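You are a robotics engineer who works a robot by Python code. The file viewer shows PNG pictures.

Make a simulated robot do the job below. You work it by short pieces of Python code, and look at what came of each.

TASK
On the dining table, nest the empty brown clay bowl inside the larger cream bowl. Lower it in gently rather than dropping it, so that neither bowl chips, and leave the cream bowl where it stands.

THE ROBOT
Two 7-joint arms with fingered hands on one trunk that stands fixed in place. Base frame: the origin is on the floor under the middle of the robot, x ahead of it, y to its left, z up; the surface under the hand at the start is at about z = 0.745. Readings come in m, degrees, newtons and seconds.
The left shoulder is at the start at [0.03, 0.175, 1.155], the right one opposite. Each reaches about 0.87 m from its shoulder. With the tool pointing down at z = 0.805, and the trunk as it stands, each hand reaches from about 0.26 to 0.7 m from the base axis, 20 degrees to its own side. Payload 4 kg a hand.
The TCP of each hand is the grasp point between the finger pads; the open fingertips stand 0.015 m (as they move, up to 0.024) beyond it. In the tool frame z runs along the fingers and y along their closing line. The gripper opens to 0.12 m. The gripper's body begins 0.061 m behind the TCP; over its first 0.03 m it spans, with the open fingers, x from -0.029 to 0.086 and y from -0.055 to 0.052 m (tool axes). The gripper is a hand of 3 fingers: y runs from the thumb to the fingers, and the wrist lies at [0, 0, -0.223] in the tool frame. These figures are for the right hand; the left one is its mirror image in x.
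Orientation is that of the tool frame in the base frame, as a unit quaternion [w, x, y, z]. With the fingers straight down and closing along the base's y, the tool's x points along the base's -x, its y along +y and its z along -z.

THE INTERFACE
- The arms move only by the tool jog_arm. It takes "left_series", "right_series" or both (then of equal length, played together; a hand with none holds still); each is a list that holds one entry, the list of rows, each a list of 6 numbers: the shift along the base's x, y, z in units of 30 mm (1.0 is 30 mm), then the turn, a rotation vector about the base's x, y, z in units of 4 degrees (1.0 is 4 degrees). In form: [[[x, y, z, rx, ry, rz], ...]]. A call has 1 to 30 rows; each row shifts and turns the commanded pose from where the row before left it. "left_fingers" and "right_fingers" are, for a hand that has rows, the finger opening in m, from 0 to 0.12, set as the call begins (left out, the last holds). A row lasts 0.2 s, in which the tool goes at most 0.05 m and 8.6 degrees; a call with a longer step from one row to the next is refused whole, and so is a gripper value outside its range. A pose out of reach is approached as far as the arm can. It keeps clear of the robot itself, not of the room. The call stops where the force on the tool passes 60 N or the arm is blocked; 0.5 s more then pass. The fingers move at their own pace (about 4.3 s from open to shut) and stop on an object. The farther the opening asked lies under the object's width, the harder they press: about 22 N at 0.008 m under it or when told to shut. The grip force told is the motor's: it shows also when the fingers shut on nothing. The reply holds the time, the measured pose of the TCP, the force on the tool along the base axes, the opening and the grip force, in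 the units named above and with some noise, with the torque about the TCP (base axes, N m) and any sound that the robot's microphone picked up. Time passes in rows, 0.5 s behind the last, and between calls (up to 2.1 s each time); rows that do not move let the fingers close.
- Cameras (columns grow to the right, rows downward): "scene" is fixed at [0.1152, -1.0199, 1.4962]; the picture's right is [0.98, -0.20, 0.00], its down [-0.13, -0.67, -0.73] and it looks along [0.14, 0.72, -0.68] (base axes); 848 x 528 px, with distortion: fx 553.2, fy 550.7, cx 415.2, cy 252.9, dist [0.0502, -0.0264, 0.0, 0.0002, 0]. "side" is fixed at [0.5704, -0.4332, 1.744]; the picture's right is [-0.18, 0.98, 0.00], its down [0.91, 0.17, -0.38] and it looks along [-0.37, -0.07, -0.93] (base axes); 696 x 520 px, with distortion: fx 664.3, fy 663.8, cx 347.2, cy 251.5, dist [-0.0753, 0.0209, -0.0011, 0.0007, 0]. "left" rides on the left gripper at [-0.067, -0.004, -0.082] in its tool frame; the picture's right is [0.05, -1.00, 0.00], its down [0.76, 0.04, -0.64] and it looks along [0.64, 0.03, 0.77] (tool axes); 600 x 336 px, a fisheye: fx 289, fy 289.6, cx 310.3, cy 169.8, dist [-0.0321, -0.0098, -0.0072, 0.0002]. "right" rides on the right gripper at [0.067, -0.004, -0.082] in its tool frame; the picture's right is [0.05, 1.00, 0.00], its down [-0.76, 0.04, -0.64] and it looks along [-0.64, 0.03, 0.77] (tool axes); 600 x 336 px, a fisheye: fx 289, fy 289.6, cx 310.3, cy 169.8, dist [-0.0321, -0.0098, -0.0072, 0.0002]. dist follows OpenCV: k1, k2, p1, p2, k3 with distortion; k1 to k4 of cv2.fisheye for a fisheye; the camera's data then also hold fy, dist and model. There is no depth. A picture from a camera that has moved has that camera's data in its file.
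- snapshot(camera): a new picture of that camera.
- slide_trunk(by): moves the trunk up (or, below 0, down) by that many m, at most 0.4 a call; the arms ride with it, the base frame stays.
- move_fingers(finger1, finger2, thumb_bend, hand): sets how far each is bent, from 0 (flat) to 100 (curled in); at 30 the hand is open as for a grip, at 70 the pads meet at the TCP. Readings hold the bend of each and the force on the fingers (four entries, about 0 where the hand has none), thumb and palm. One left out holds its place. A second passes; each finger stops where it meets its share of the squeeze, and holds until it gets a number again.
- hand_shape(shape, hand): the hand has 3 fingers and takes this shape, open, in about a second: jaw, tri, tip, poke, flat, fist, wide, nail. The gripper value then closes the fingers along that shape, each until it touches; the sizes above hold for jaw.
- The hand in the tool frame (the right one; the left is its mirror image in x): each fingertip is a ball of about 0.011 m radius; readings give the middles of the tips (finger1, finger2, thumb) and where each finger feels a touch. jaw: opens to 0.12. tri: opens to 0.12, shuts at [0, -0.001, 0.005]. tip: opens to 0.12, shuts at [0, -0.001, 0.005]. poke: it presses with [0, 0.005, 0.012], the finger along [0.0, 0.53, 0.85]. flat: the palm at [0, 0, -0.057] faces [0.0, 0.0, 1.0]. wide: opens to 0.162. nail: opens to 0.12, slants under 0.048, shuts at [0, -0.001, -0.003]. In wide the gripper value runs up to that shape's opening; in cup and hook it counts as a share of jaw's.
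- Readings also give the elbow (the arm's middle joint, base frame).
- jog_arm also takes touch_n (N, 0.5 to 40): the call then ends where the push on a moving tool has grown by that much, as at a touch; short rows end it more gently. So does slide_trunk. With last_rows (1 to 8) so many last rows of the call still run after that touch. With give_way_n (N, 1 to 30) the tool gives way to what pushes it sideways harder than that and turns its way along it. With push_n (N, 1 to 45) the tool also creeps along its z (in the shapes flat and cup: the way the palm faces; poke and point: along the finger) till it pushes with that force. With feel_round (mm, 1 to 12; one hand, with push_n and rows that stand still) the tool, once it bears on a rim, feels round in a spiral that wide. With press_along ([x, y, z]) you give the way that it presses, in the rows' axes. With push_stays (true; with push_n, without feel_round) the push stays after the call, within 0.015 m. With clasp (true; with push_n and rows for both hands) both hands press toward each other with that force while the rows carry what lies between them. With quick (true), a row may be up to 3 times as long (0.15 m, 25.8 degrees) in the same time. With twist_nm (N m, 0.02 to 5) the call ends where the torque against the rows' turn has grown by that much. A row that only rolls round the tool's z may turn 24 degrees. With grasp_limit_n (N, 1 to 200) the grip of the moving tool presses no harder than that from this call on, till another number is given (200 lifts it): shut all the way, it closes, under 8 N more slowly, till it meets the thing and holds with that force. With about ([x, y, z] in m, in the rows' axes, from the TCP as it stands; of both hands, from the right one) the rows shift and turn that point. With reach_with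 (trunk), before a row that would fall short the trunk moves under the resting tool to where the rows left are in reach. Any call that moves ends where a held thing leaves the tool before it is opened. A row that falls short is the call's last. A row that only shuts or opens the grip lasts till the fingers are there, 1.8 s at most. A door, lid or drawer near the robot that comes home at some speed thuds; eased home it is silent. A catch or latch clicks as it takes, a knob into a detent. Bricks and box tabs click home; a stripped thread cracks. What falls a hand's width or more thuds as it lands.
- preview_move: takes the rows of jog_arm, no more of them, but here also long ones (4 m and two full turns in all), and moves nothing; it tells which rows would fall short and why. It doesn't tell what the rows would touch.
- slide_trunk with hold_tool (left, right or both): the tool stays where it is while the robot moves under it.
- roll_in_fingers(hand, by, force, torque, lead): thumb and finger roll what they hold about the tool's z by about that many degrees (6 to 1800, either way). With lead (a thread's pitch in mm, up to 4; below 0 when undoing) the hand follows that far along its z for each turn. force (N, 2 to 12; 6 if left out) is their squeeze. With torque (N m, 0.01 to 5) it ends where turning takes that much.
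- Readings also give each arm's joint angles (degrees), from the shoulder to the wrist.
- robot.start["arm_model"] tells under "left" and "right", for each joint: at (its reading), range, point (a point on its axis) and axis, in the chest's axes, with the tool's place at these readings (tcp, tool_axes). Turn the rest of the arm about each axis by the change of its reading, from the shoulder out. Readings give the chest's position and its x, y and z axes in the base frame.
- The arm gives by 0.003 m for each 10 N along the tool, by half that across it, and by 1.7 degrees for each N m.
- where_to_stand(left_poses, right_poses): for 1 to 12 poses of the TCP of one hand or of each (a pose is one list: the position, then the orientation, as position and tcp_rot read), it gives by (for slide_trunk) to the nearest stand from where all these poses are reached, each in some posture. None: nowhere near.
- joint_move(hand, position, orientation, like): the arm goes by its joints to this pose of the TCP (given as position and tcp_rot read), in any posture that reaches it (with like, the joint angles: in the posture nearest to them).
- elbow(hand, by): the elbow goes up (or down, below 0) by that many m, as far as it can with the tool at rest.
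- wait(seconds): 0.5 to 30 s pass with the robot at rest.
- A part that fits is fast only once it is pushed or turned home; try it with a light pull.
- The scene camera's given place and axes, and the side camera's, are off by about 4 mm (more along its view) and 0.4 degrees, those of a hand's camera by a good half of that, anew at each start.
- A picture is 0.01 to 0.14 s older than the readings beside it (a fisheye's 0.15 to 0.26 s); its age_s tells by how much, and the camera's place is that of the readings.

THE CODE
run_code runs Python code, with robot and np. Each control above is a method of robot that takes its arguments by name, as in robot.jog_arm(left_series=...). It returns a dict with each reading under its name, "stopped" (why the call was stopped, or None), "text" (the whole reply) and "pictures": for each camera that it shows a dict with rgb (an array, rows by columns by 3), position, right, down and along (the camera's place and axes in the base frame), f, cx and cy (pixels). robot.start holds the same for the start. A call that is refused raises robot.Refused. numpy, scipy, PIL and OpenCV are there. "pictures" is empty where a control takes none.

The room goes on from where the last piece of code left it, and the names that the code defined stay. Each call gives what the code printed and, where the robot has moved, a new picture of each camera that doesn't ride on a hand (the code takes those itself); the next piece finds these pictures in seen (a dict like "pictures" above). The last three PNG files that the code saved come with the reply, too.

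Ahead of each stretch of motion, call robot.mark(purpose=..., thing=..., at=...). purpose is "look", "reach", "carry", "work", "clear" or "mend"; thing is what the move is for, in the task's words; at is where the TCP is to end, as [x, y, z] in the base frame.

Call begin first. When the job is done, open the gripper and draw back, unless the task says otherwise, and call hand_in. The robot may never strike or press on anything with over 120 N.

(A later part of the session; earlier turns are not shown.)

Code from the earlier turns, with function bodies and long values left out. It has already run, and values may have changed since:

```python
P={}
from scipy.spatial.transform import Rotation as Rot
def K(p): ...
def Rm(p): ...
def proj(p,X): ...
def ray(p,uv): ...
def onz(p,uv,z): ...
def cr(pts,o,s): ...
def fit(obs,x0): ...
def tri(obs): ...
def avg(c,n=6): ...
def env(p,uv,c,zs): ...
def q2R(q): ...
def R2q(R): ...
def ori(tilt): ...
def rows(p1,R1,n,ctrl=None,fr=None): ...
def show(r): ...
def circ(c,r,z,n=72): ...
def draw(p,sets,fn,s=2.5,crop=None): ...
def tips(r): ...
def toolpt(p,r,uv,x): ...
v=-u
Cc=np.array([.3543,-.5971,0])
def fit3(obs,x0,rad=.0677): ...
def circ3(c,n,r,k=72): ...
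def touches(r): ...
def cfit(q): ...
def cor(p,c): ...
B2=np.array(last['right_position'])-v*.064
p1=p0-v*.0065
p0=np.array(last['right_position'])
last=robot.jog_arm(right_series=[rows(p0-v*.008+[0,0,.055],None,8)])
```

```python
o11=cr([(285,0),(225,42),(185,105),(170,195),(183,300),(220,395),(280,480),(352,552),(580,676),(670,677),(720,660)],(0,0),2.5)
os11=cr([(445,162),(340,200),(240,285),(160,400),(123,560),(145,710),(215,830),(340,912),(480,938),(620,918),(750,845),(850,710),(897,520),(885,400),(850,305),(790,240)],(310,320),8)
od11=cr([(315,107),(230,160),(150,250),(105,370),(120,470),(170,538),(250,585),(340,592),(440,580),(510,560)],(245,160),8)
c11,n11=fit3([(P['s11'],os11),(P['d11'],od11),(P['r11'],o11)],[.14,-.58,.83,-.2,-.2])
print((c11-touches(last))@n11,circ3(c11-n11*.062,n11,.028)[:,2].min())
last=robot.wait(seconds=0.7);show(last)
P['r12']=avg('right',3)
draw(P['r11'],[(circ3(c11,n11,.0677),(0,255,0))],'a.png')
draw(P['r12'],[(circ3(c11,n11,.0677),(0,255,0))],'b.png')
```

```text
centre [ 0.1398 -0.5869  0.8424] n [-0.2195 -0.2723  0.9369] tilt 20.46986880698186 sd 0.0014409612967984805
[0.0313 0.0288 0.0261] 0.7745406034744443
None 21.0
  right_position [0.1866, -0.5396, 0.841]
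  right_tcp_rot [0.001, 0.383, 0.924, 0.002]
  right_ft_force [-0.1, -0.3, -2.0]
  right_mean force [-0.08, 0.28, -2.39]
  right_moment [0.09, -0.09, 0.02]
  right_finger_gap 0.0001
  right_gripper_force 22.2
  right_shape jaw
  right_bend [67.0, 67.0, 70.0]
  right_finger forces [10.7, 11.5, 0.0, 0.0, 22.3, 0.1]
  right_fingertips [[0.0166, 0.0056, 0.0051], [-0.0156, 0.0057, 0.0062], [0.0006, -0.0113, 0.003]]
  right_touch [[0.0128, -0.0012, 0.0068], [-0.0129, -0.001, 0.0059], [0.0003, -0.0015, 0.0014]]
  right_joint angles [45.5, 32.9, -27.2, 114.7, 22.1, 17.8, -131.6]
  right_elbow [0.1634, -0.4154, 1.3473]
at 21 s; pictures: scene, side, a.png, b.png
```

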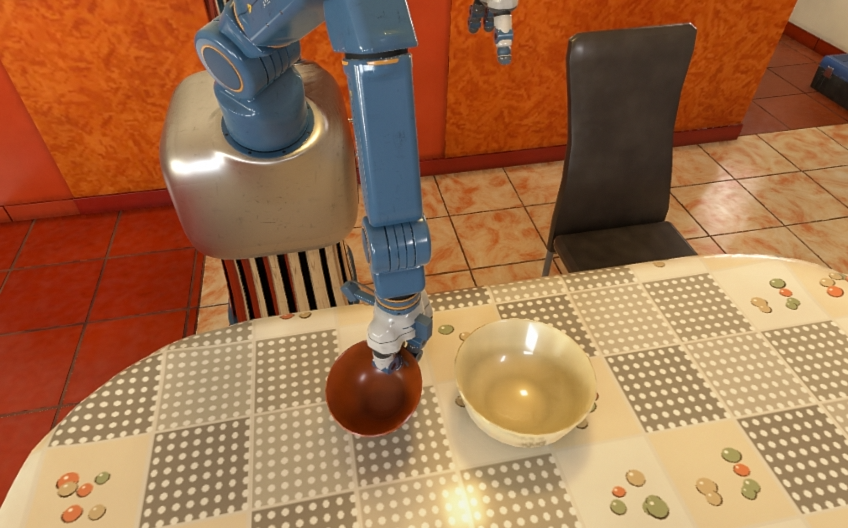

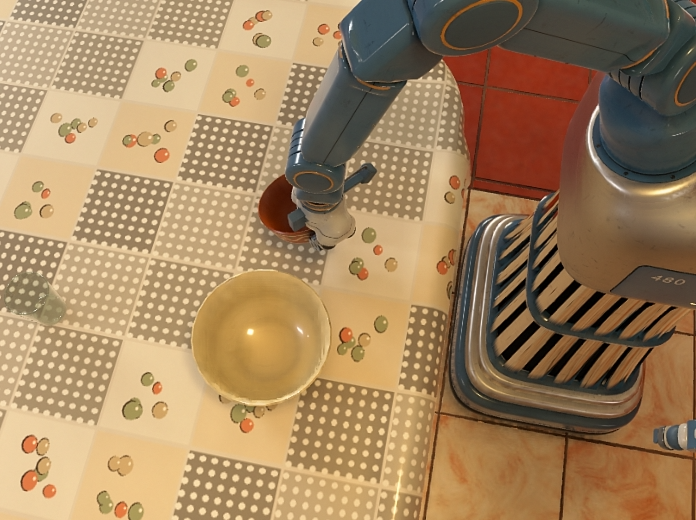

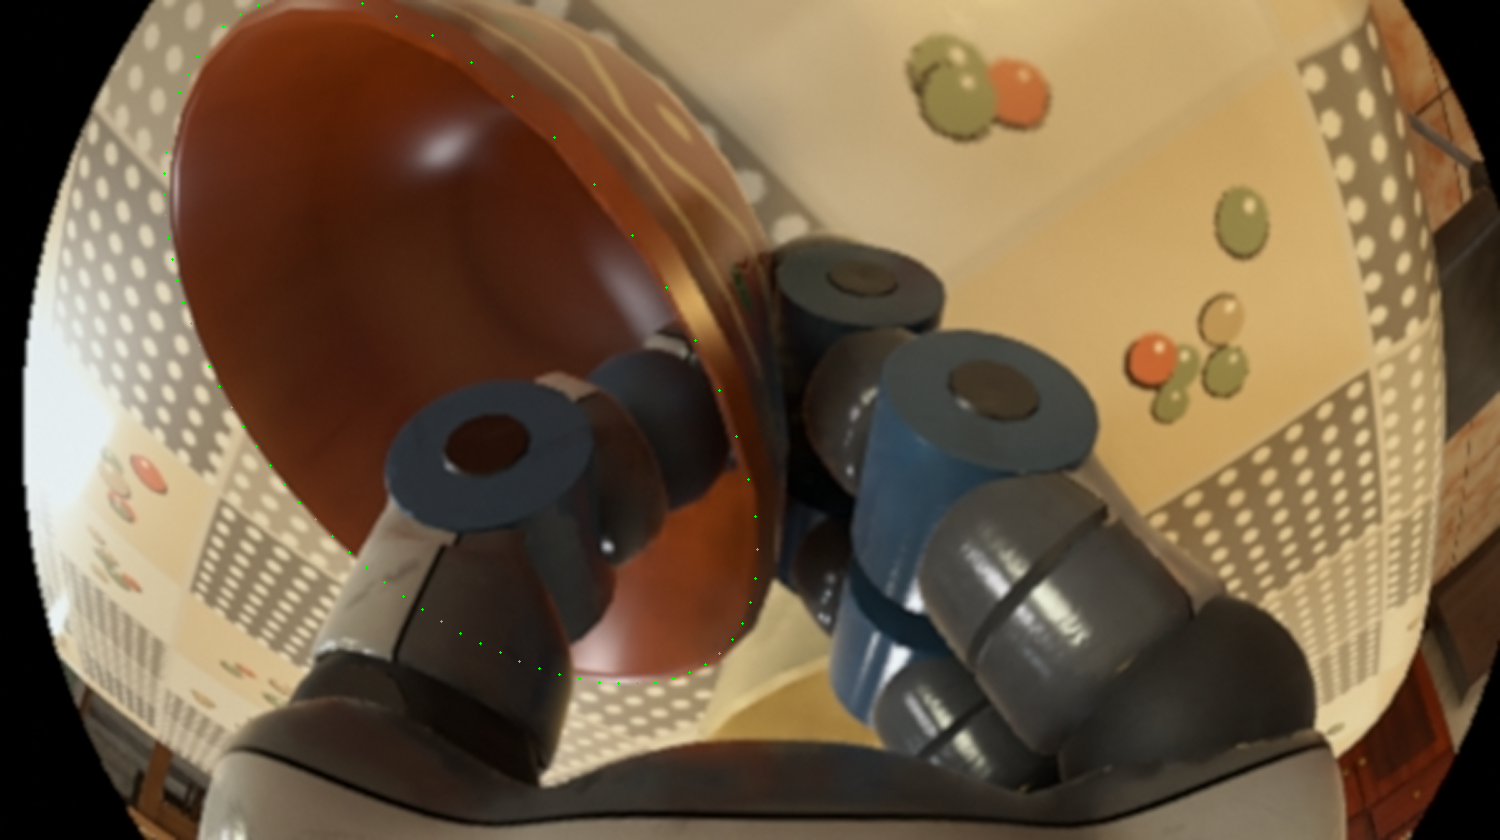

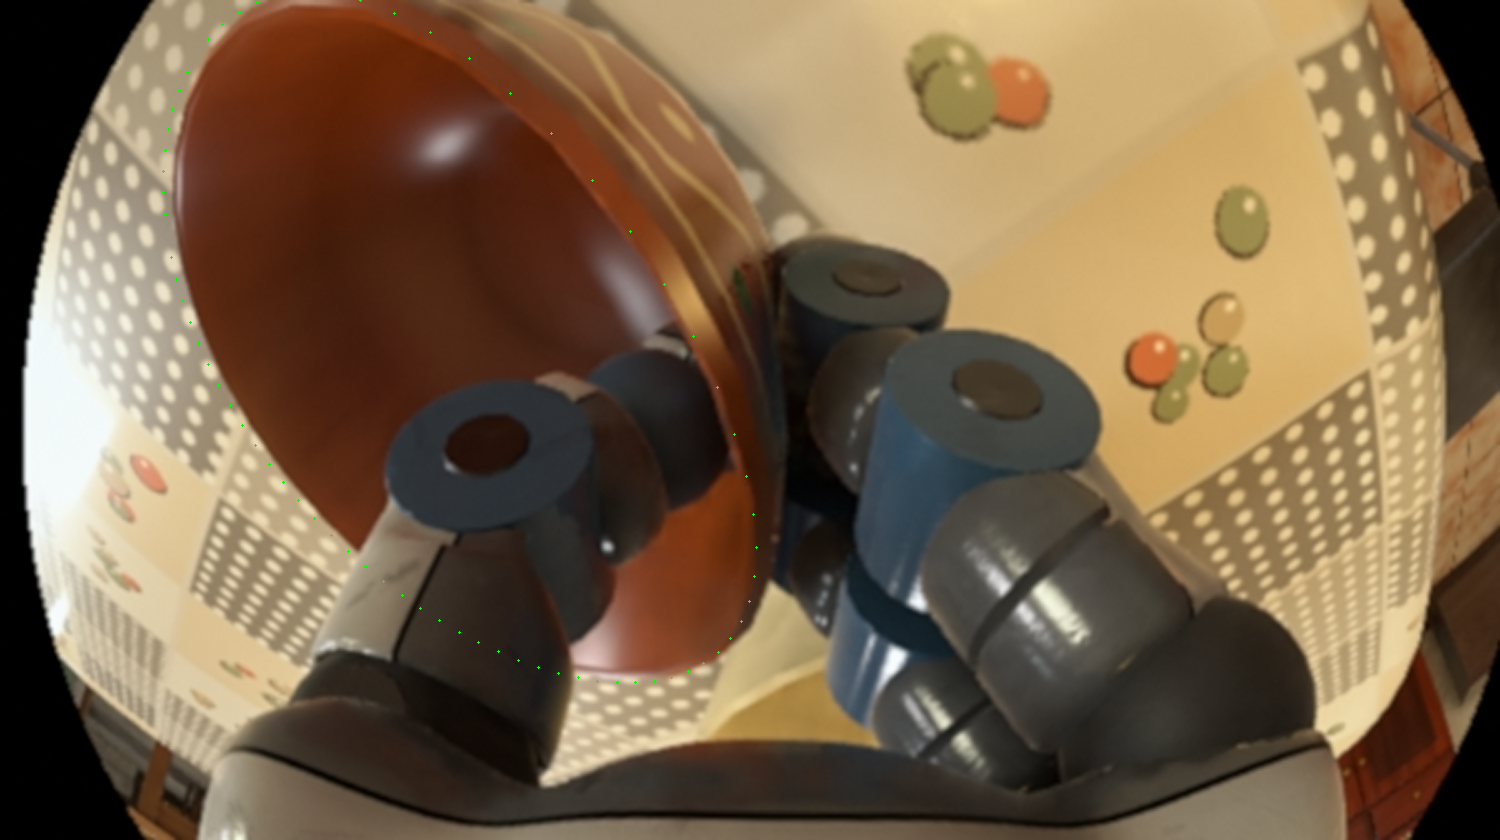

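```python
p0=np.array(last['right_position']);Ra=q2R(last['right_tcp_rot'])
prof=[(0,.0677),(.012,.065),(.025,.061),(.036,.056),(.046,.048),(.054,.036),(.062,.03)]
Bw=np.vstack([circ3(c11-n11*d,n11,r,48) for d,r in prof]);Bt=Ra.inv().apply(Bw-p0)
p1=Cc+v*.049+[0,0,.895]
r3=rows(p1,ori(-10),18,[p0+[0,0,.15],p1+[-.01,0,.07]])
from scipy.spatial import cKDTree
rimC=cKDTree(circ(Cc,.097,.835,360));p=p0.copy();R=Ra;dm=[]
for w in r3:
    p=p+np.array(w[:3])*.03;R=Rot.from_rotvec(np.radians(np.array(w[3:])*4))*R
    dm.append(rimC.query(p+R.apply(Bt))[0].min())
print(np.array(dm));pv=robot.preview_move(right_series=[r3])['text'];print(pv)
if min(dm)>.022 and 'every row' in pv:
    last=robot.jog_arm(right_series=[r3]); show(last)
    P['r13']=avg('right',3);P['s13']=cor(avg('scene',3),'scene');P['d13']=cor(avg('side',3),'side')
    def bw(r): return np.array(r['right_position'])+q2R(r['right_tcp_rot']).apply(Bt)
    S=[(bw(last)[:48],(0,255,0)),(circ(Cc,.0988,.830),(0,0,255))]
    draw(P['r13'],S,'c.png')
    draw(P['d13'],S,'b.png',s=5,crop=(170,245,370,425))
```

```text
[0.0529 0.0532 0.0548 0.0568 0.059  0.0599 0.058  0.0581 0.0577 0.0558
 0.0542 0.055  0.0554 0.0527 0.0497 0.0458 0.0433 0.0425]
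every row is in reach
right fingertips at the last pose, as now bent (base frame): [[0.38, -0.547, 0.888], [0.402, -0.57, 0.888], [0.38, -0.57, 0.894]]
None 25.2
  right_position [0.3889, -0.561, 0.8943]
  right_tcp_rot [-0.035, 0.382, 0.92, -0.08]
  right_ft_force [0.4, 0.9, -1.7]
  right_moment [0.08, -0.09, -0.03]
  right_finger_gap 0.0001
  right_gripper_force 22.2
  right_shape jaw
  right_bend [67.0, 67.0, 71.0]
  right_finger forces [13.0, 10.7, 0.0, 0.1, 22.7, 0.1]
  right_fingertips [[0.0153, 0.006, 0.0063], [-0.0142, 0.0065, 0.0057], [0.0006, -0.0113, 0.003]]
  right_touch [[0.0131, -0.0013, 0.0071], [-0.0127, -0.001, 0.0068], [0.0004, -0.0032, 0.0014]]
  right_joint angles [14.8, 49.8, -45.7, 82.6, 12.7, 43.7, -95.7]
  right_elbow [0.2831, -0.3294, 1.3043]
  right joints allow a turn about the tool's z of [300.0, -110.0]
at 25 s; pictures: scene, side, c.png, b.png
```

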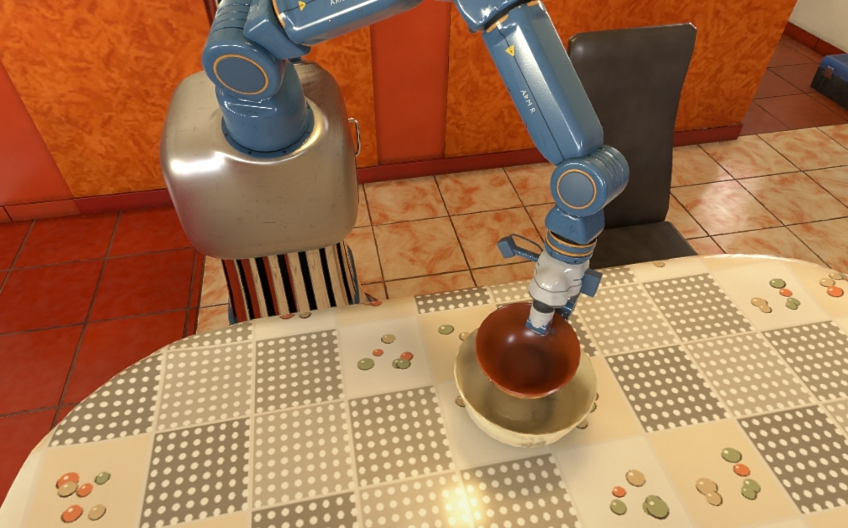

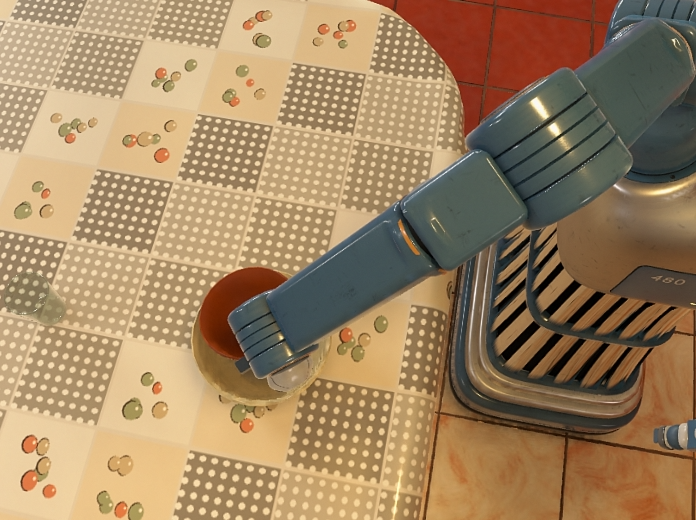

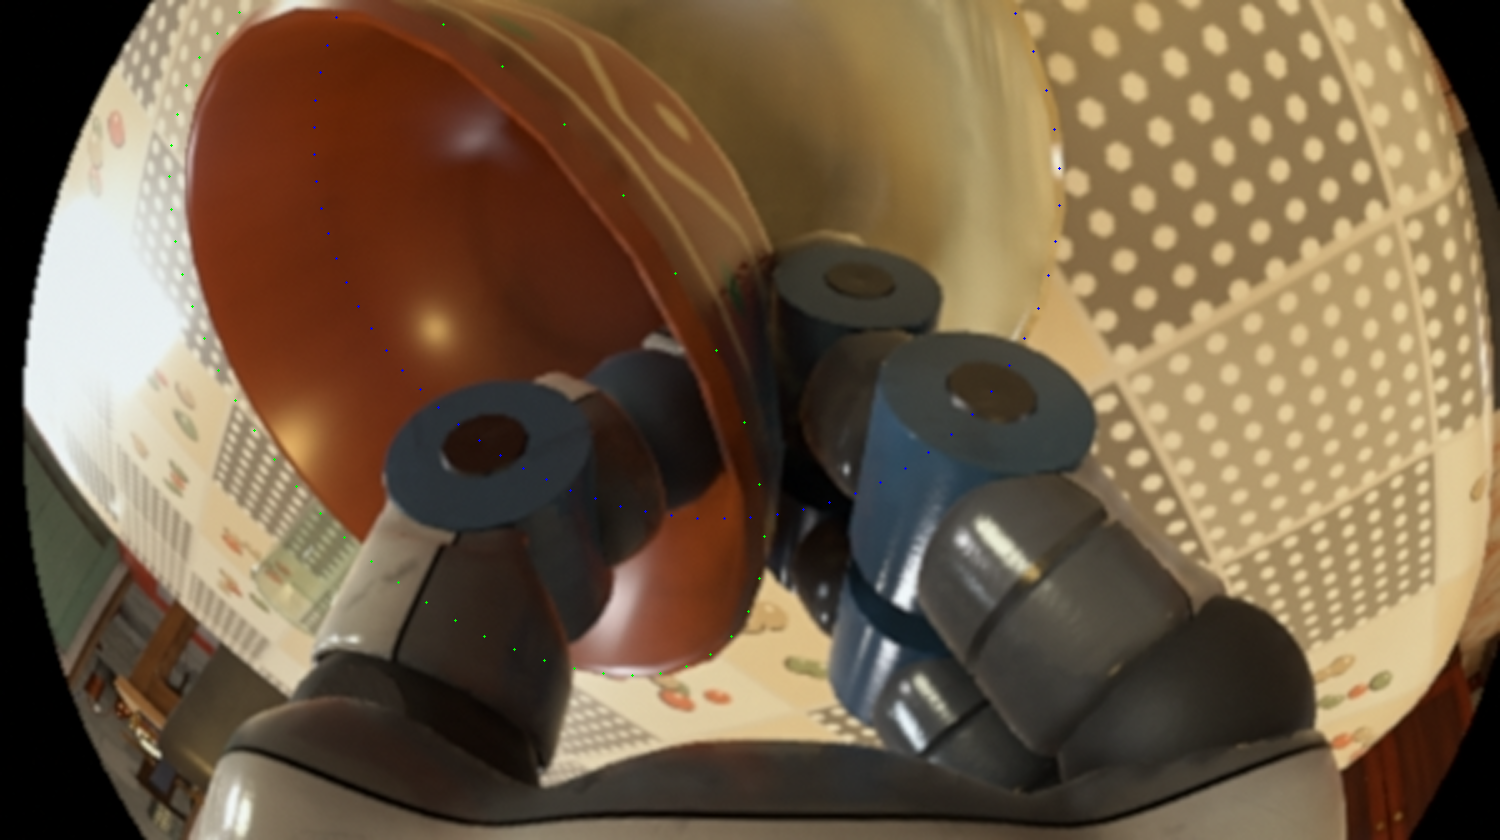

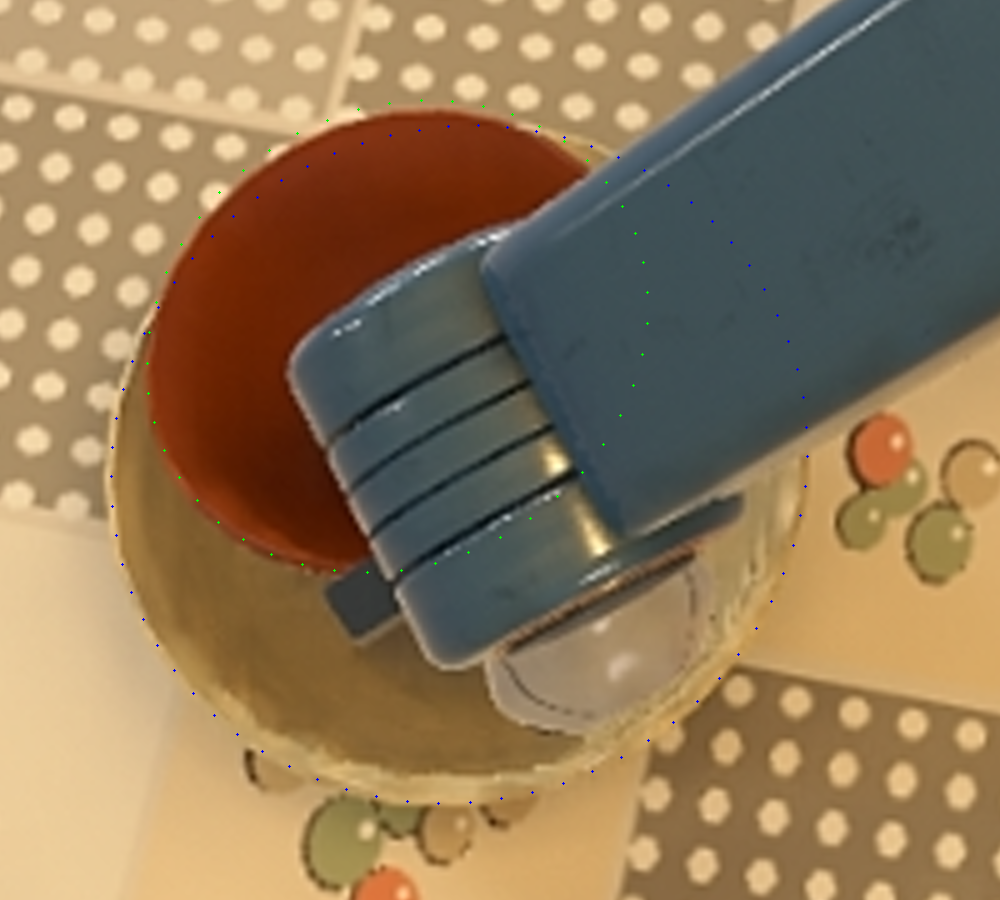

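```python
p1=Cc+v*.049+[0,0,.812]
last=robot.jog_arm(right_series=[rows(p1,ori(-9),24)+[[0]*6]*3],touch_n=2.5); show(last); print([l for l in last['text'].split('\n') if not l.startswith(('left','right'))])
def look(tag,S):
    P['r'+tag]=avg('right',3);P['s'+tag]=cor(avg('scene',3),'scene');P['d'+tag]=cor(avg('side',3),'side')
    draw(P['r'+tag],S,'c.png')
    draw(P['d'+tag],S,'b.png',s=5,crop=(170,245,370,425))
    draw(P['s'+tag],S,'a.png',s=6,crop=(440,290,620,460))
look('14',[(bw(last)[:48],(0,255,0)),(circ(Cc,.0988,.830),(0,0,255))])
```

```text
None 31.0
  right_position [0.3889, -0.5637, 0.8107]
  right_tcp_rot [-0.03, 0.379, 0.922, -0.077]
  right_ft_force [-0.4, -0.3, -2.3]
  right_mean force [-0.26, 0.14, -2.93]
  right_moment [0.06, -0.1, 0.01]
  right_finger_gap 0.0001
  right_gripper_force 21.7
  right_shape jaw
  right_bend [66.0, 67.0, 71.0]
  right_finger forces [13.3, 11.9, 0.1, 0.1, 23.9, 0.1]
  right_fingertips [[0.0153, 0.006, 0.0063], [-0.0142, 0.0065, 0.0057], [0.0006, -0.0113, 0.003]]
  right_touch [[0.0133, -0.0014, 0.0071], [-0.0134, -0.0001, 0.0066], [0.0011, -0.0017, 0.0017]]
  right_joint angles [21.2, 58.7, -41.2, 79.0, 16.8, 36.8, -97.9]
  right_elbow [0.2992, -0.3501, 1.2509]
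  right joints allow a turn about the tool's z of [300.0, -120.0]
['t: 31.0', 'trunk travel left (down, up): [-0.217, 0.323]', 'chest position: [0.0009, -0.0002, 1.1547]', 'chest axes: [[1.0, 0.0, -0.0005], [0.0, 1.0, 0.0003], [0.0005, -0.0003, 1.0]]']
at 31 s; pictures: scene, side, c.png, b.png, a.png
```

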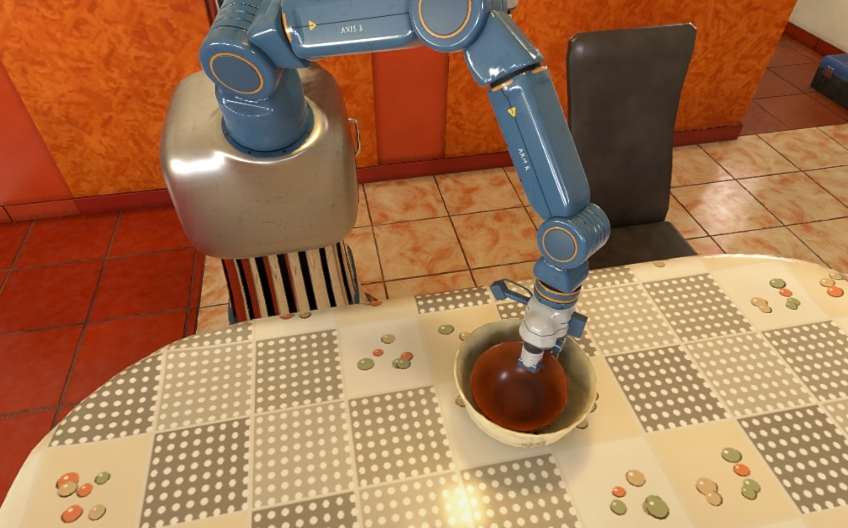

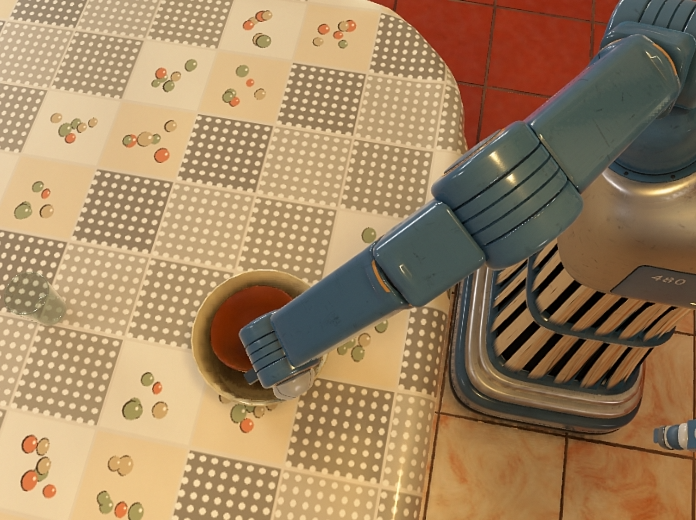

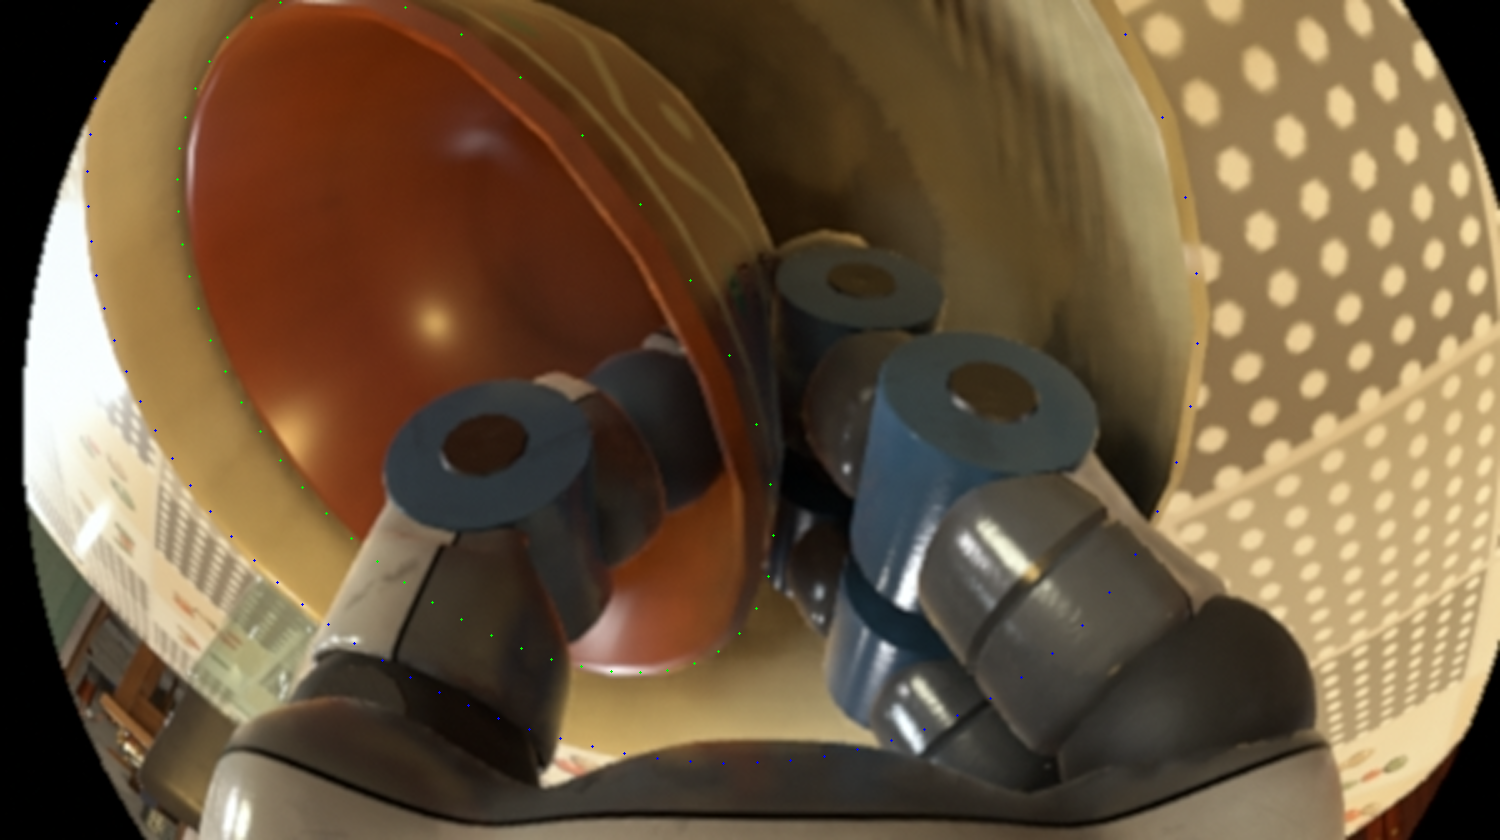

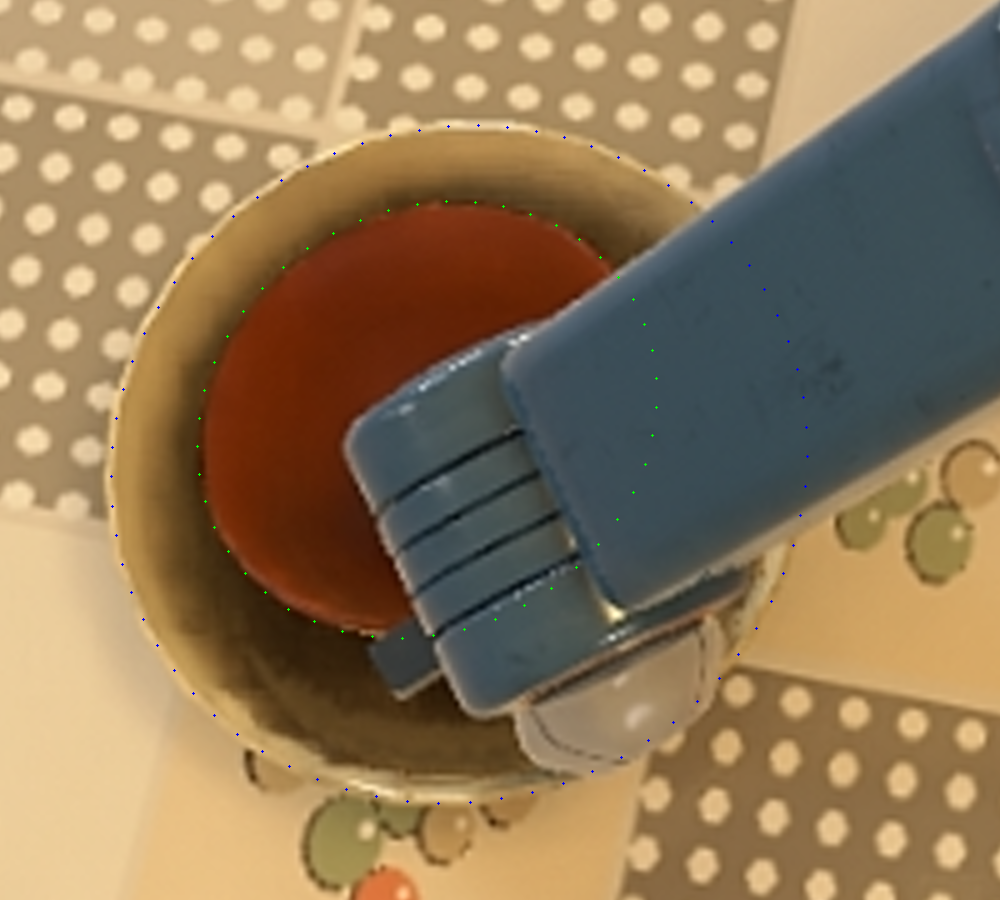

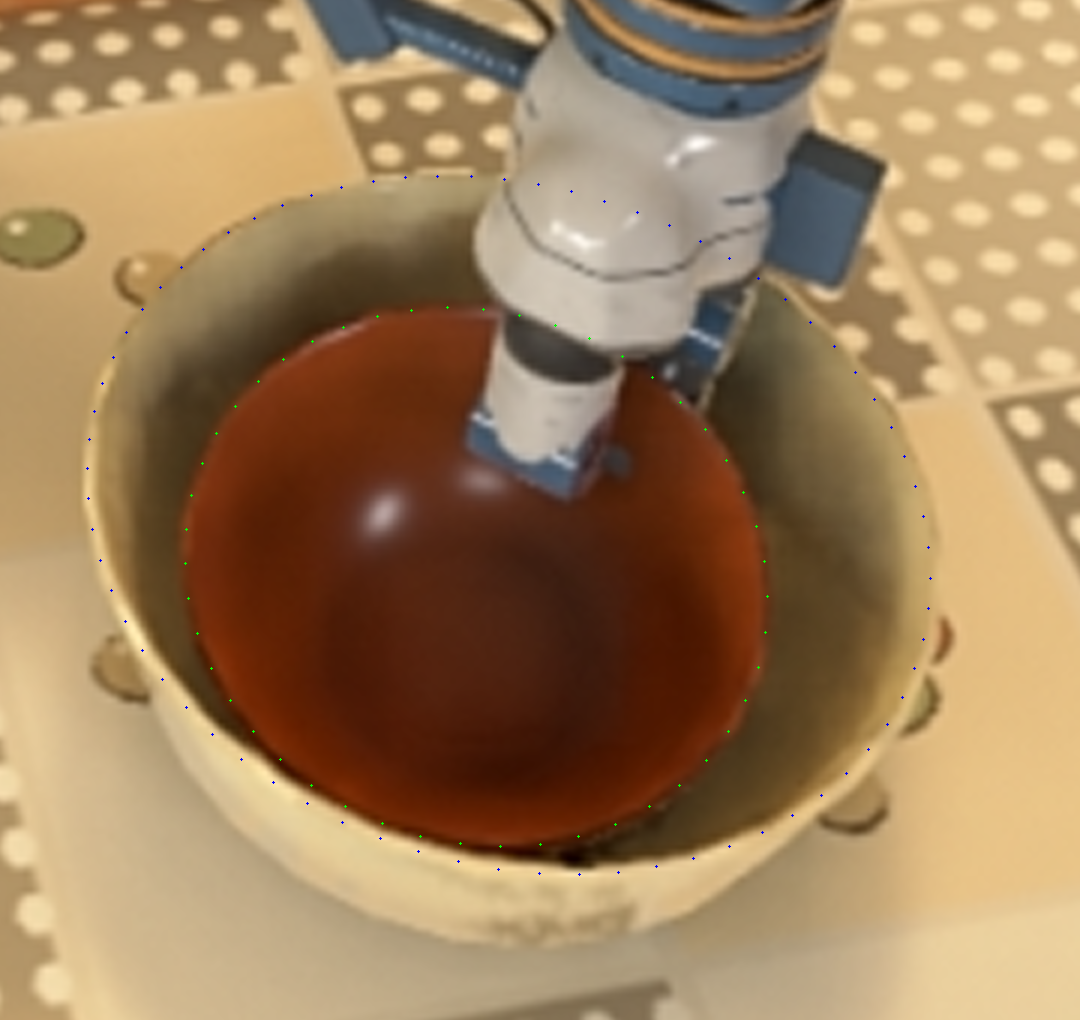

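```python
p1=Cc+v*.052+[0,0,.794]
last=robot.jog_arm(right_series=[rows(p1,ori(3),12)+[[0]*6]*3],touch_n=4); show(last); print([l for l in last['text'].split('\n') if not l.startswith(('left','right'))])
pp=np.array(last['right_position'])
look('15',[(circ(pp-v*.059,.0677,pp[2]+.021),(0,255,0)),(circ(Cc,.0988,.830),(0,0,255))])
```

```text
stopped in row 11 (right hand): the force on the tool changed by as much as was asked; the commanded pose now lies on the row's line, as far along as the tool got 33.8
  right_position [0.3894, -0.5611, 0.7995]
  right_tcp_rot [0.005, 0.383, 0.924, 0.012]
  right_ft_force [-0.3, -0.5, 0.3]
  right_moment [-0.11, 0.06, 0.0]
  right_finger_gap 0.0001
  right_gripper_force 22.4
  right_shape jaw
  right_bend [66.0, 66.0, 73.0]
  right_finger forces [11.3, 10.2, 0.0, 0.0, 20.3, 0.0]
  right_fingertips [[0.0149, 0.007, 0.006], [-0.0154, 0.0076, 0.0071], [-0.0005, -0.0094, 0.0016]]
  right_touch [[0.0129, -0.0008, 0.0052], [-0.0126, -0.0003, 0.0055], [0.001, -0.0031, 0.007]]
  right_joint angles [31.3, 55.8, -30.7, 77.8, 21.5, 36.9, -107.3]
  right_elbow [0.2716, -0.3894, 1.2475]
  right joints allow a turn about the tool's z of [300.0, -110.0]
['t: 33.8', 'trunk travel left (down, up): [-0.217, 0.323]', 'chest position: [0.0007, -0.0001, 1.1547]', 'chest axes: [[1.0, 0.0, -0.0003], [0.0, 1.0, 0.0002], [0.0003, -0.0002, 1.0]]', "stopped in row 11 (right hand): the force on the tool changed by as much as was asked; the commanded pose now lies on the row's line, as far along as the tool got"]
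at 34 s; pictures: scene, side, c.png, b.png, a.png
```

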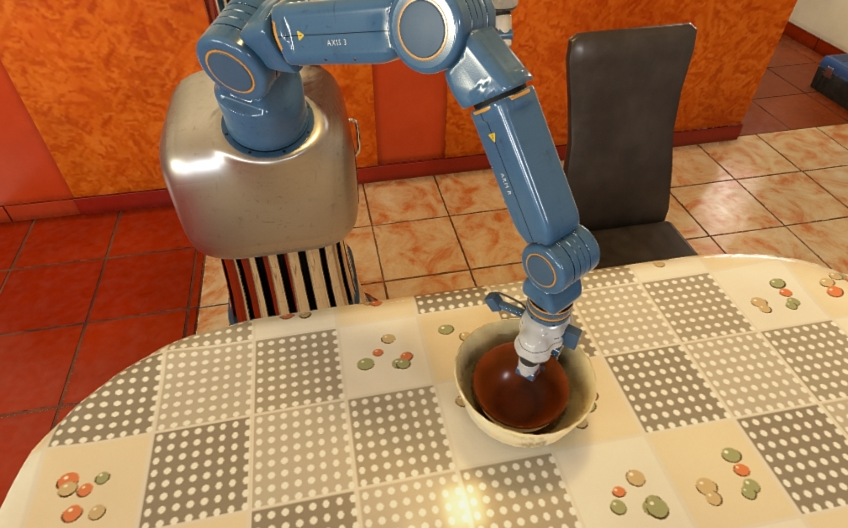

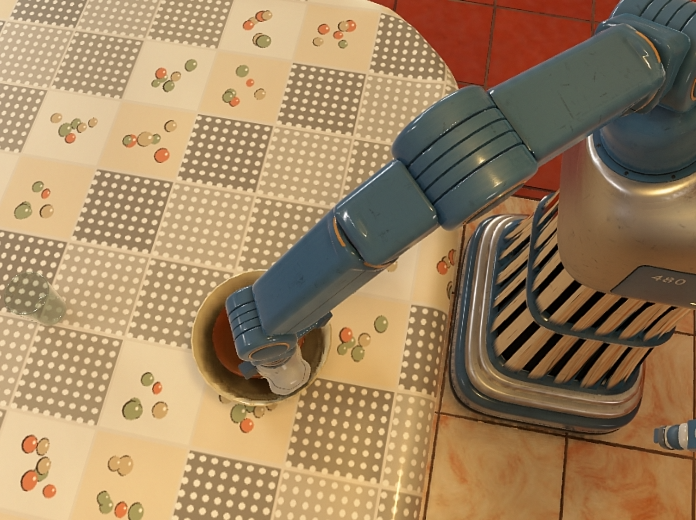

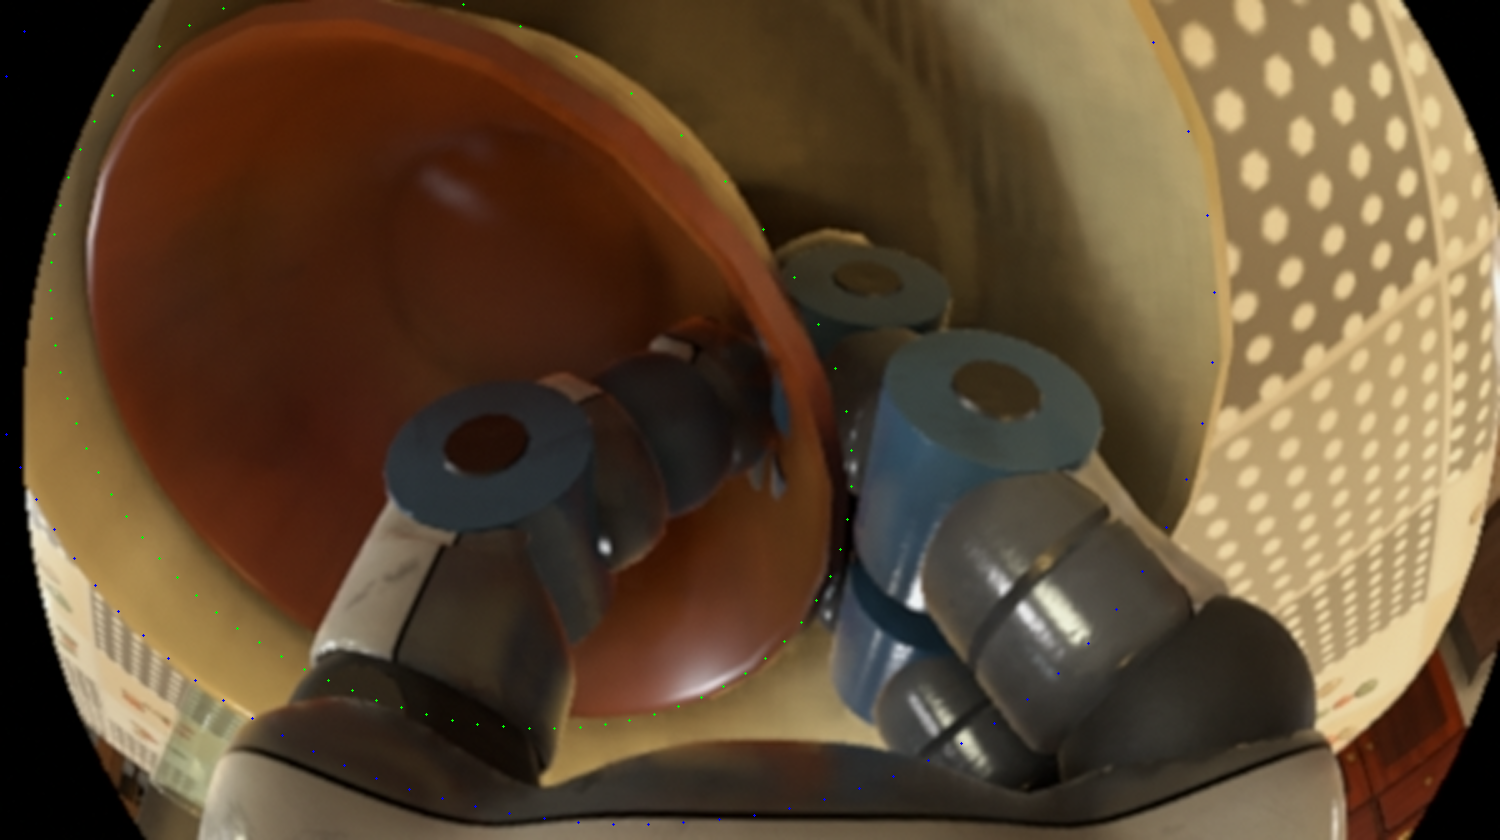

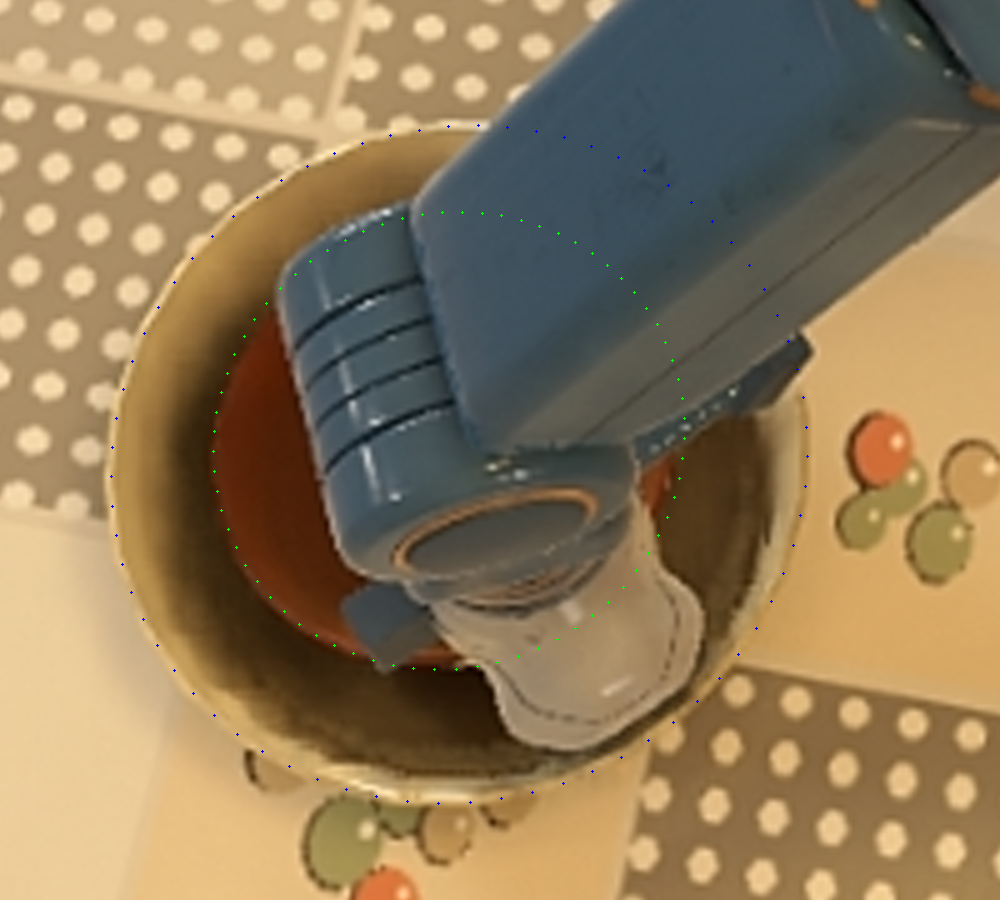

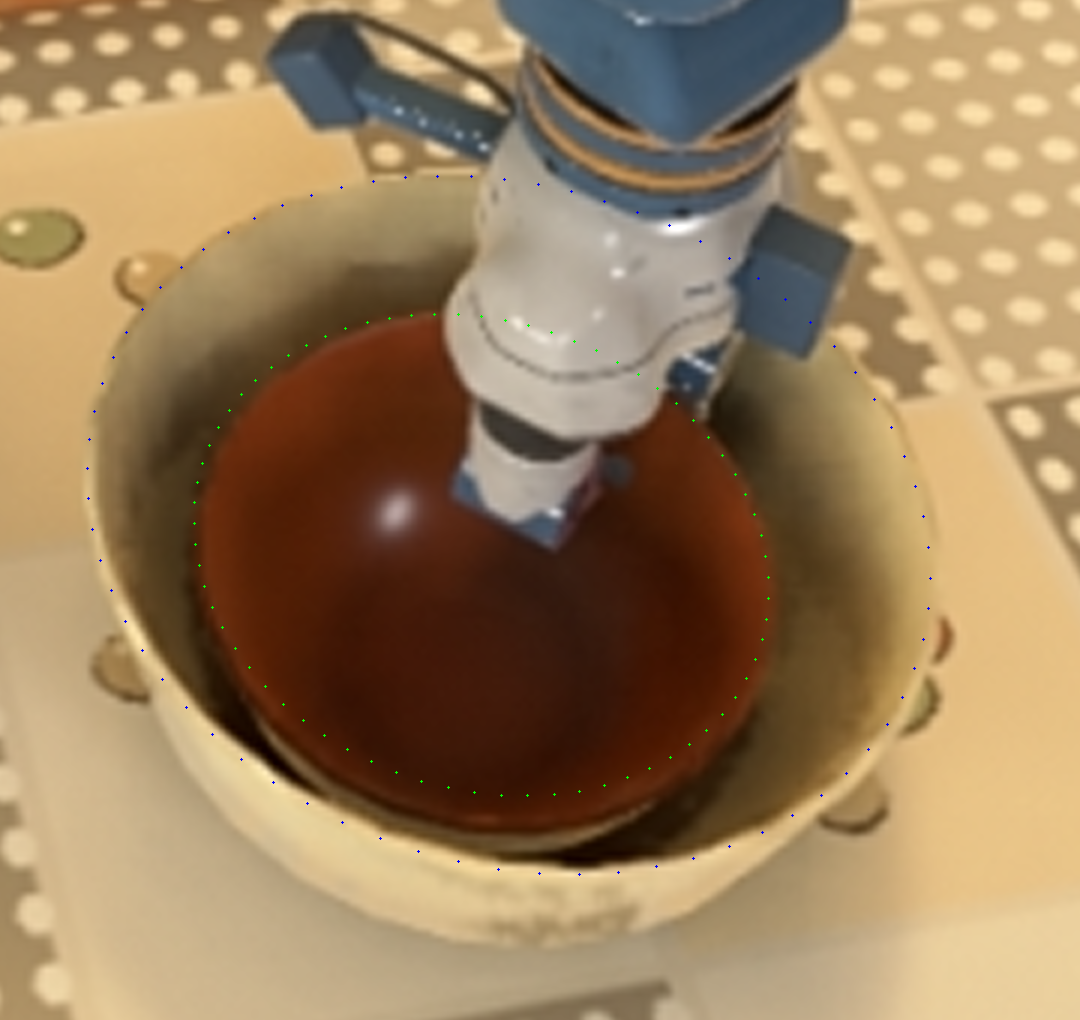

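```python
o15=cr([(290,0),(205,38),(135,100),(95,180),(86,270),(105,390),(160,500),(235,585),(305,635),(580,716),(680,709),(765,668)],(0,0),2.5)
os15=cr([(440,314),(340,330),(255,390),(205,470),(198,570),(235,680),(310,765),(410,818),(520,833),(630,810),(720,752),(770,660),(775,570),(745,475),(705,420)],(440,290),6)
c15,n15=fit3([(P['s15'],os15),(P['r15'],o15)],[.35,-.6,.815,-.05,-.05])
dz=float(np.clip(.087*(-n15@v),.004,.009));print(dz)
p1=Cc+v*.0525+[0,0,pp[2]-dz]
last=robot.jog_arm(right_series=[rows(p1,ori(3),7)+[[0]*6]*3],touch_n=4,grasp_limit_n=7); show(last)
pp=np.array(last['right_position'])
look('16',[(circ(pp-v*.059,.0677,pp[2]+.021),(0,255,0)),(circ(Cc,.0988,.830),(0,0,255))])
```

```text
centre [ 0.3483 -0.6055  0.8165] n [-0.0682 -0.0826  0.9942] tilt 6.151252035137622 sd 0.0011098191386531172
0.009
stopped in row 8 (right hand): the force on the tool changed by as much as was asked; the commanded pose now lies on the row's line, as far along as the tool got 35.8
  right_position [0.3917, -0.5595, 0.7947]
  right_tcp_rot [0.009, 0.384, 0.923, 0.022]
  right_ft_force [0.6, 0.3, 1.6]
  right_moment [-0.1, 0.17, -0.03]
  right_finger_gap 0.0002
  right_gripper_force 7.2
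  right_shape jaw
  right_bend [64.0, 63.0, 73.0]
  right_finger forces [3.4, 6.1, 0.1, 0.0, 10.9, 0.1]
  right_fingertips [[0.0145, 0.0093, 0.0073], [-0.0137, 0.0097, 0.0076], [-0.0005, -0.0094, 0.0016]]
  right_touch [[0.0117, 0.0049, -0.0065], [-0.0107, 0.0035, -0.0053], [-0.0047, -0.0056, 0.0127]]
  right_joint angles [32.7, 56.3, -29.1, 77.1, 22.1, 36.9, -108.2]
  right_elbow [0.2677, -0.3919, 1.2446]
  right joints allow a turn about the tool's z of [300.0, -110.0]
at 36 s; pictures: scene, side, c.png, b.png, a.png
```

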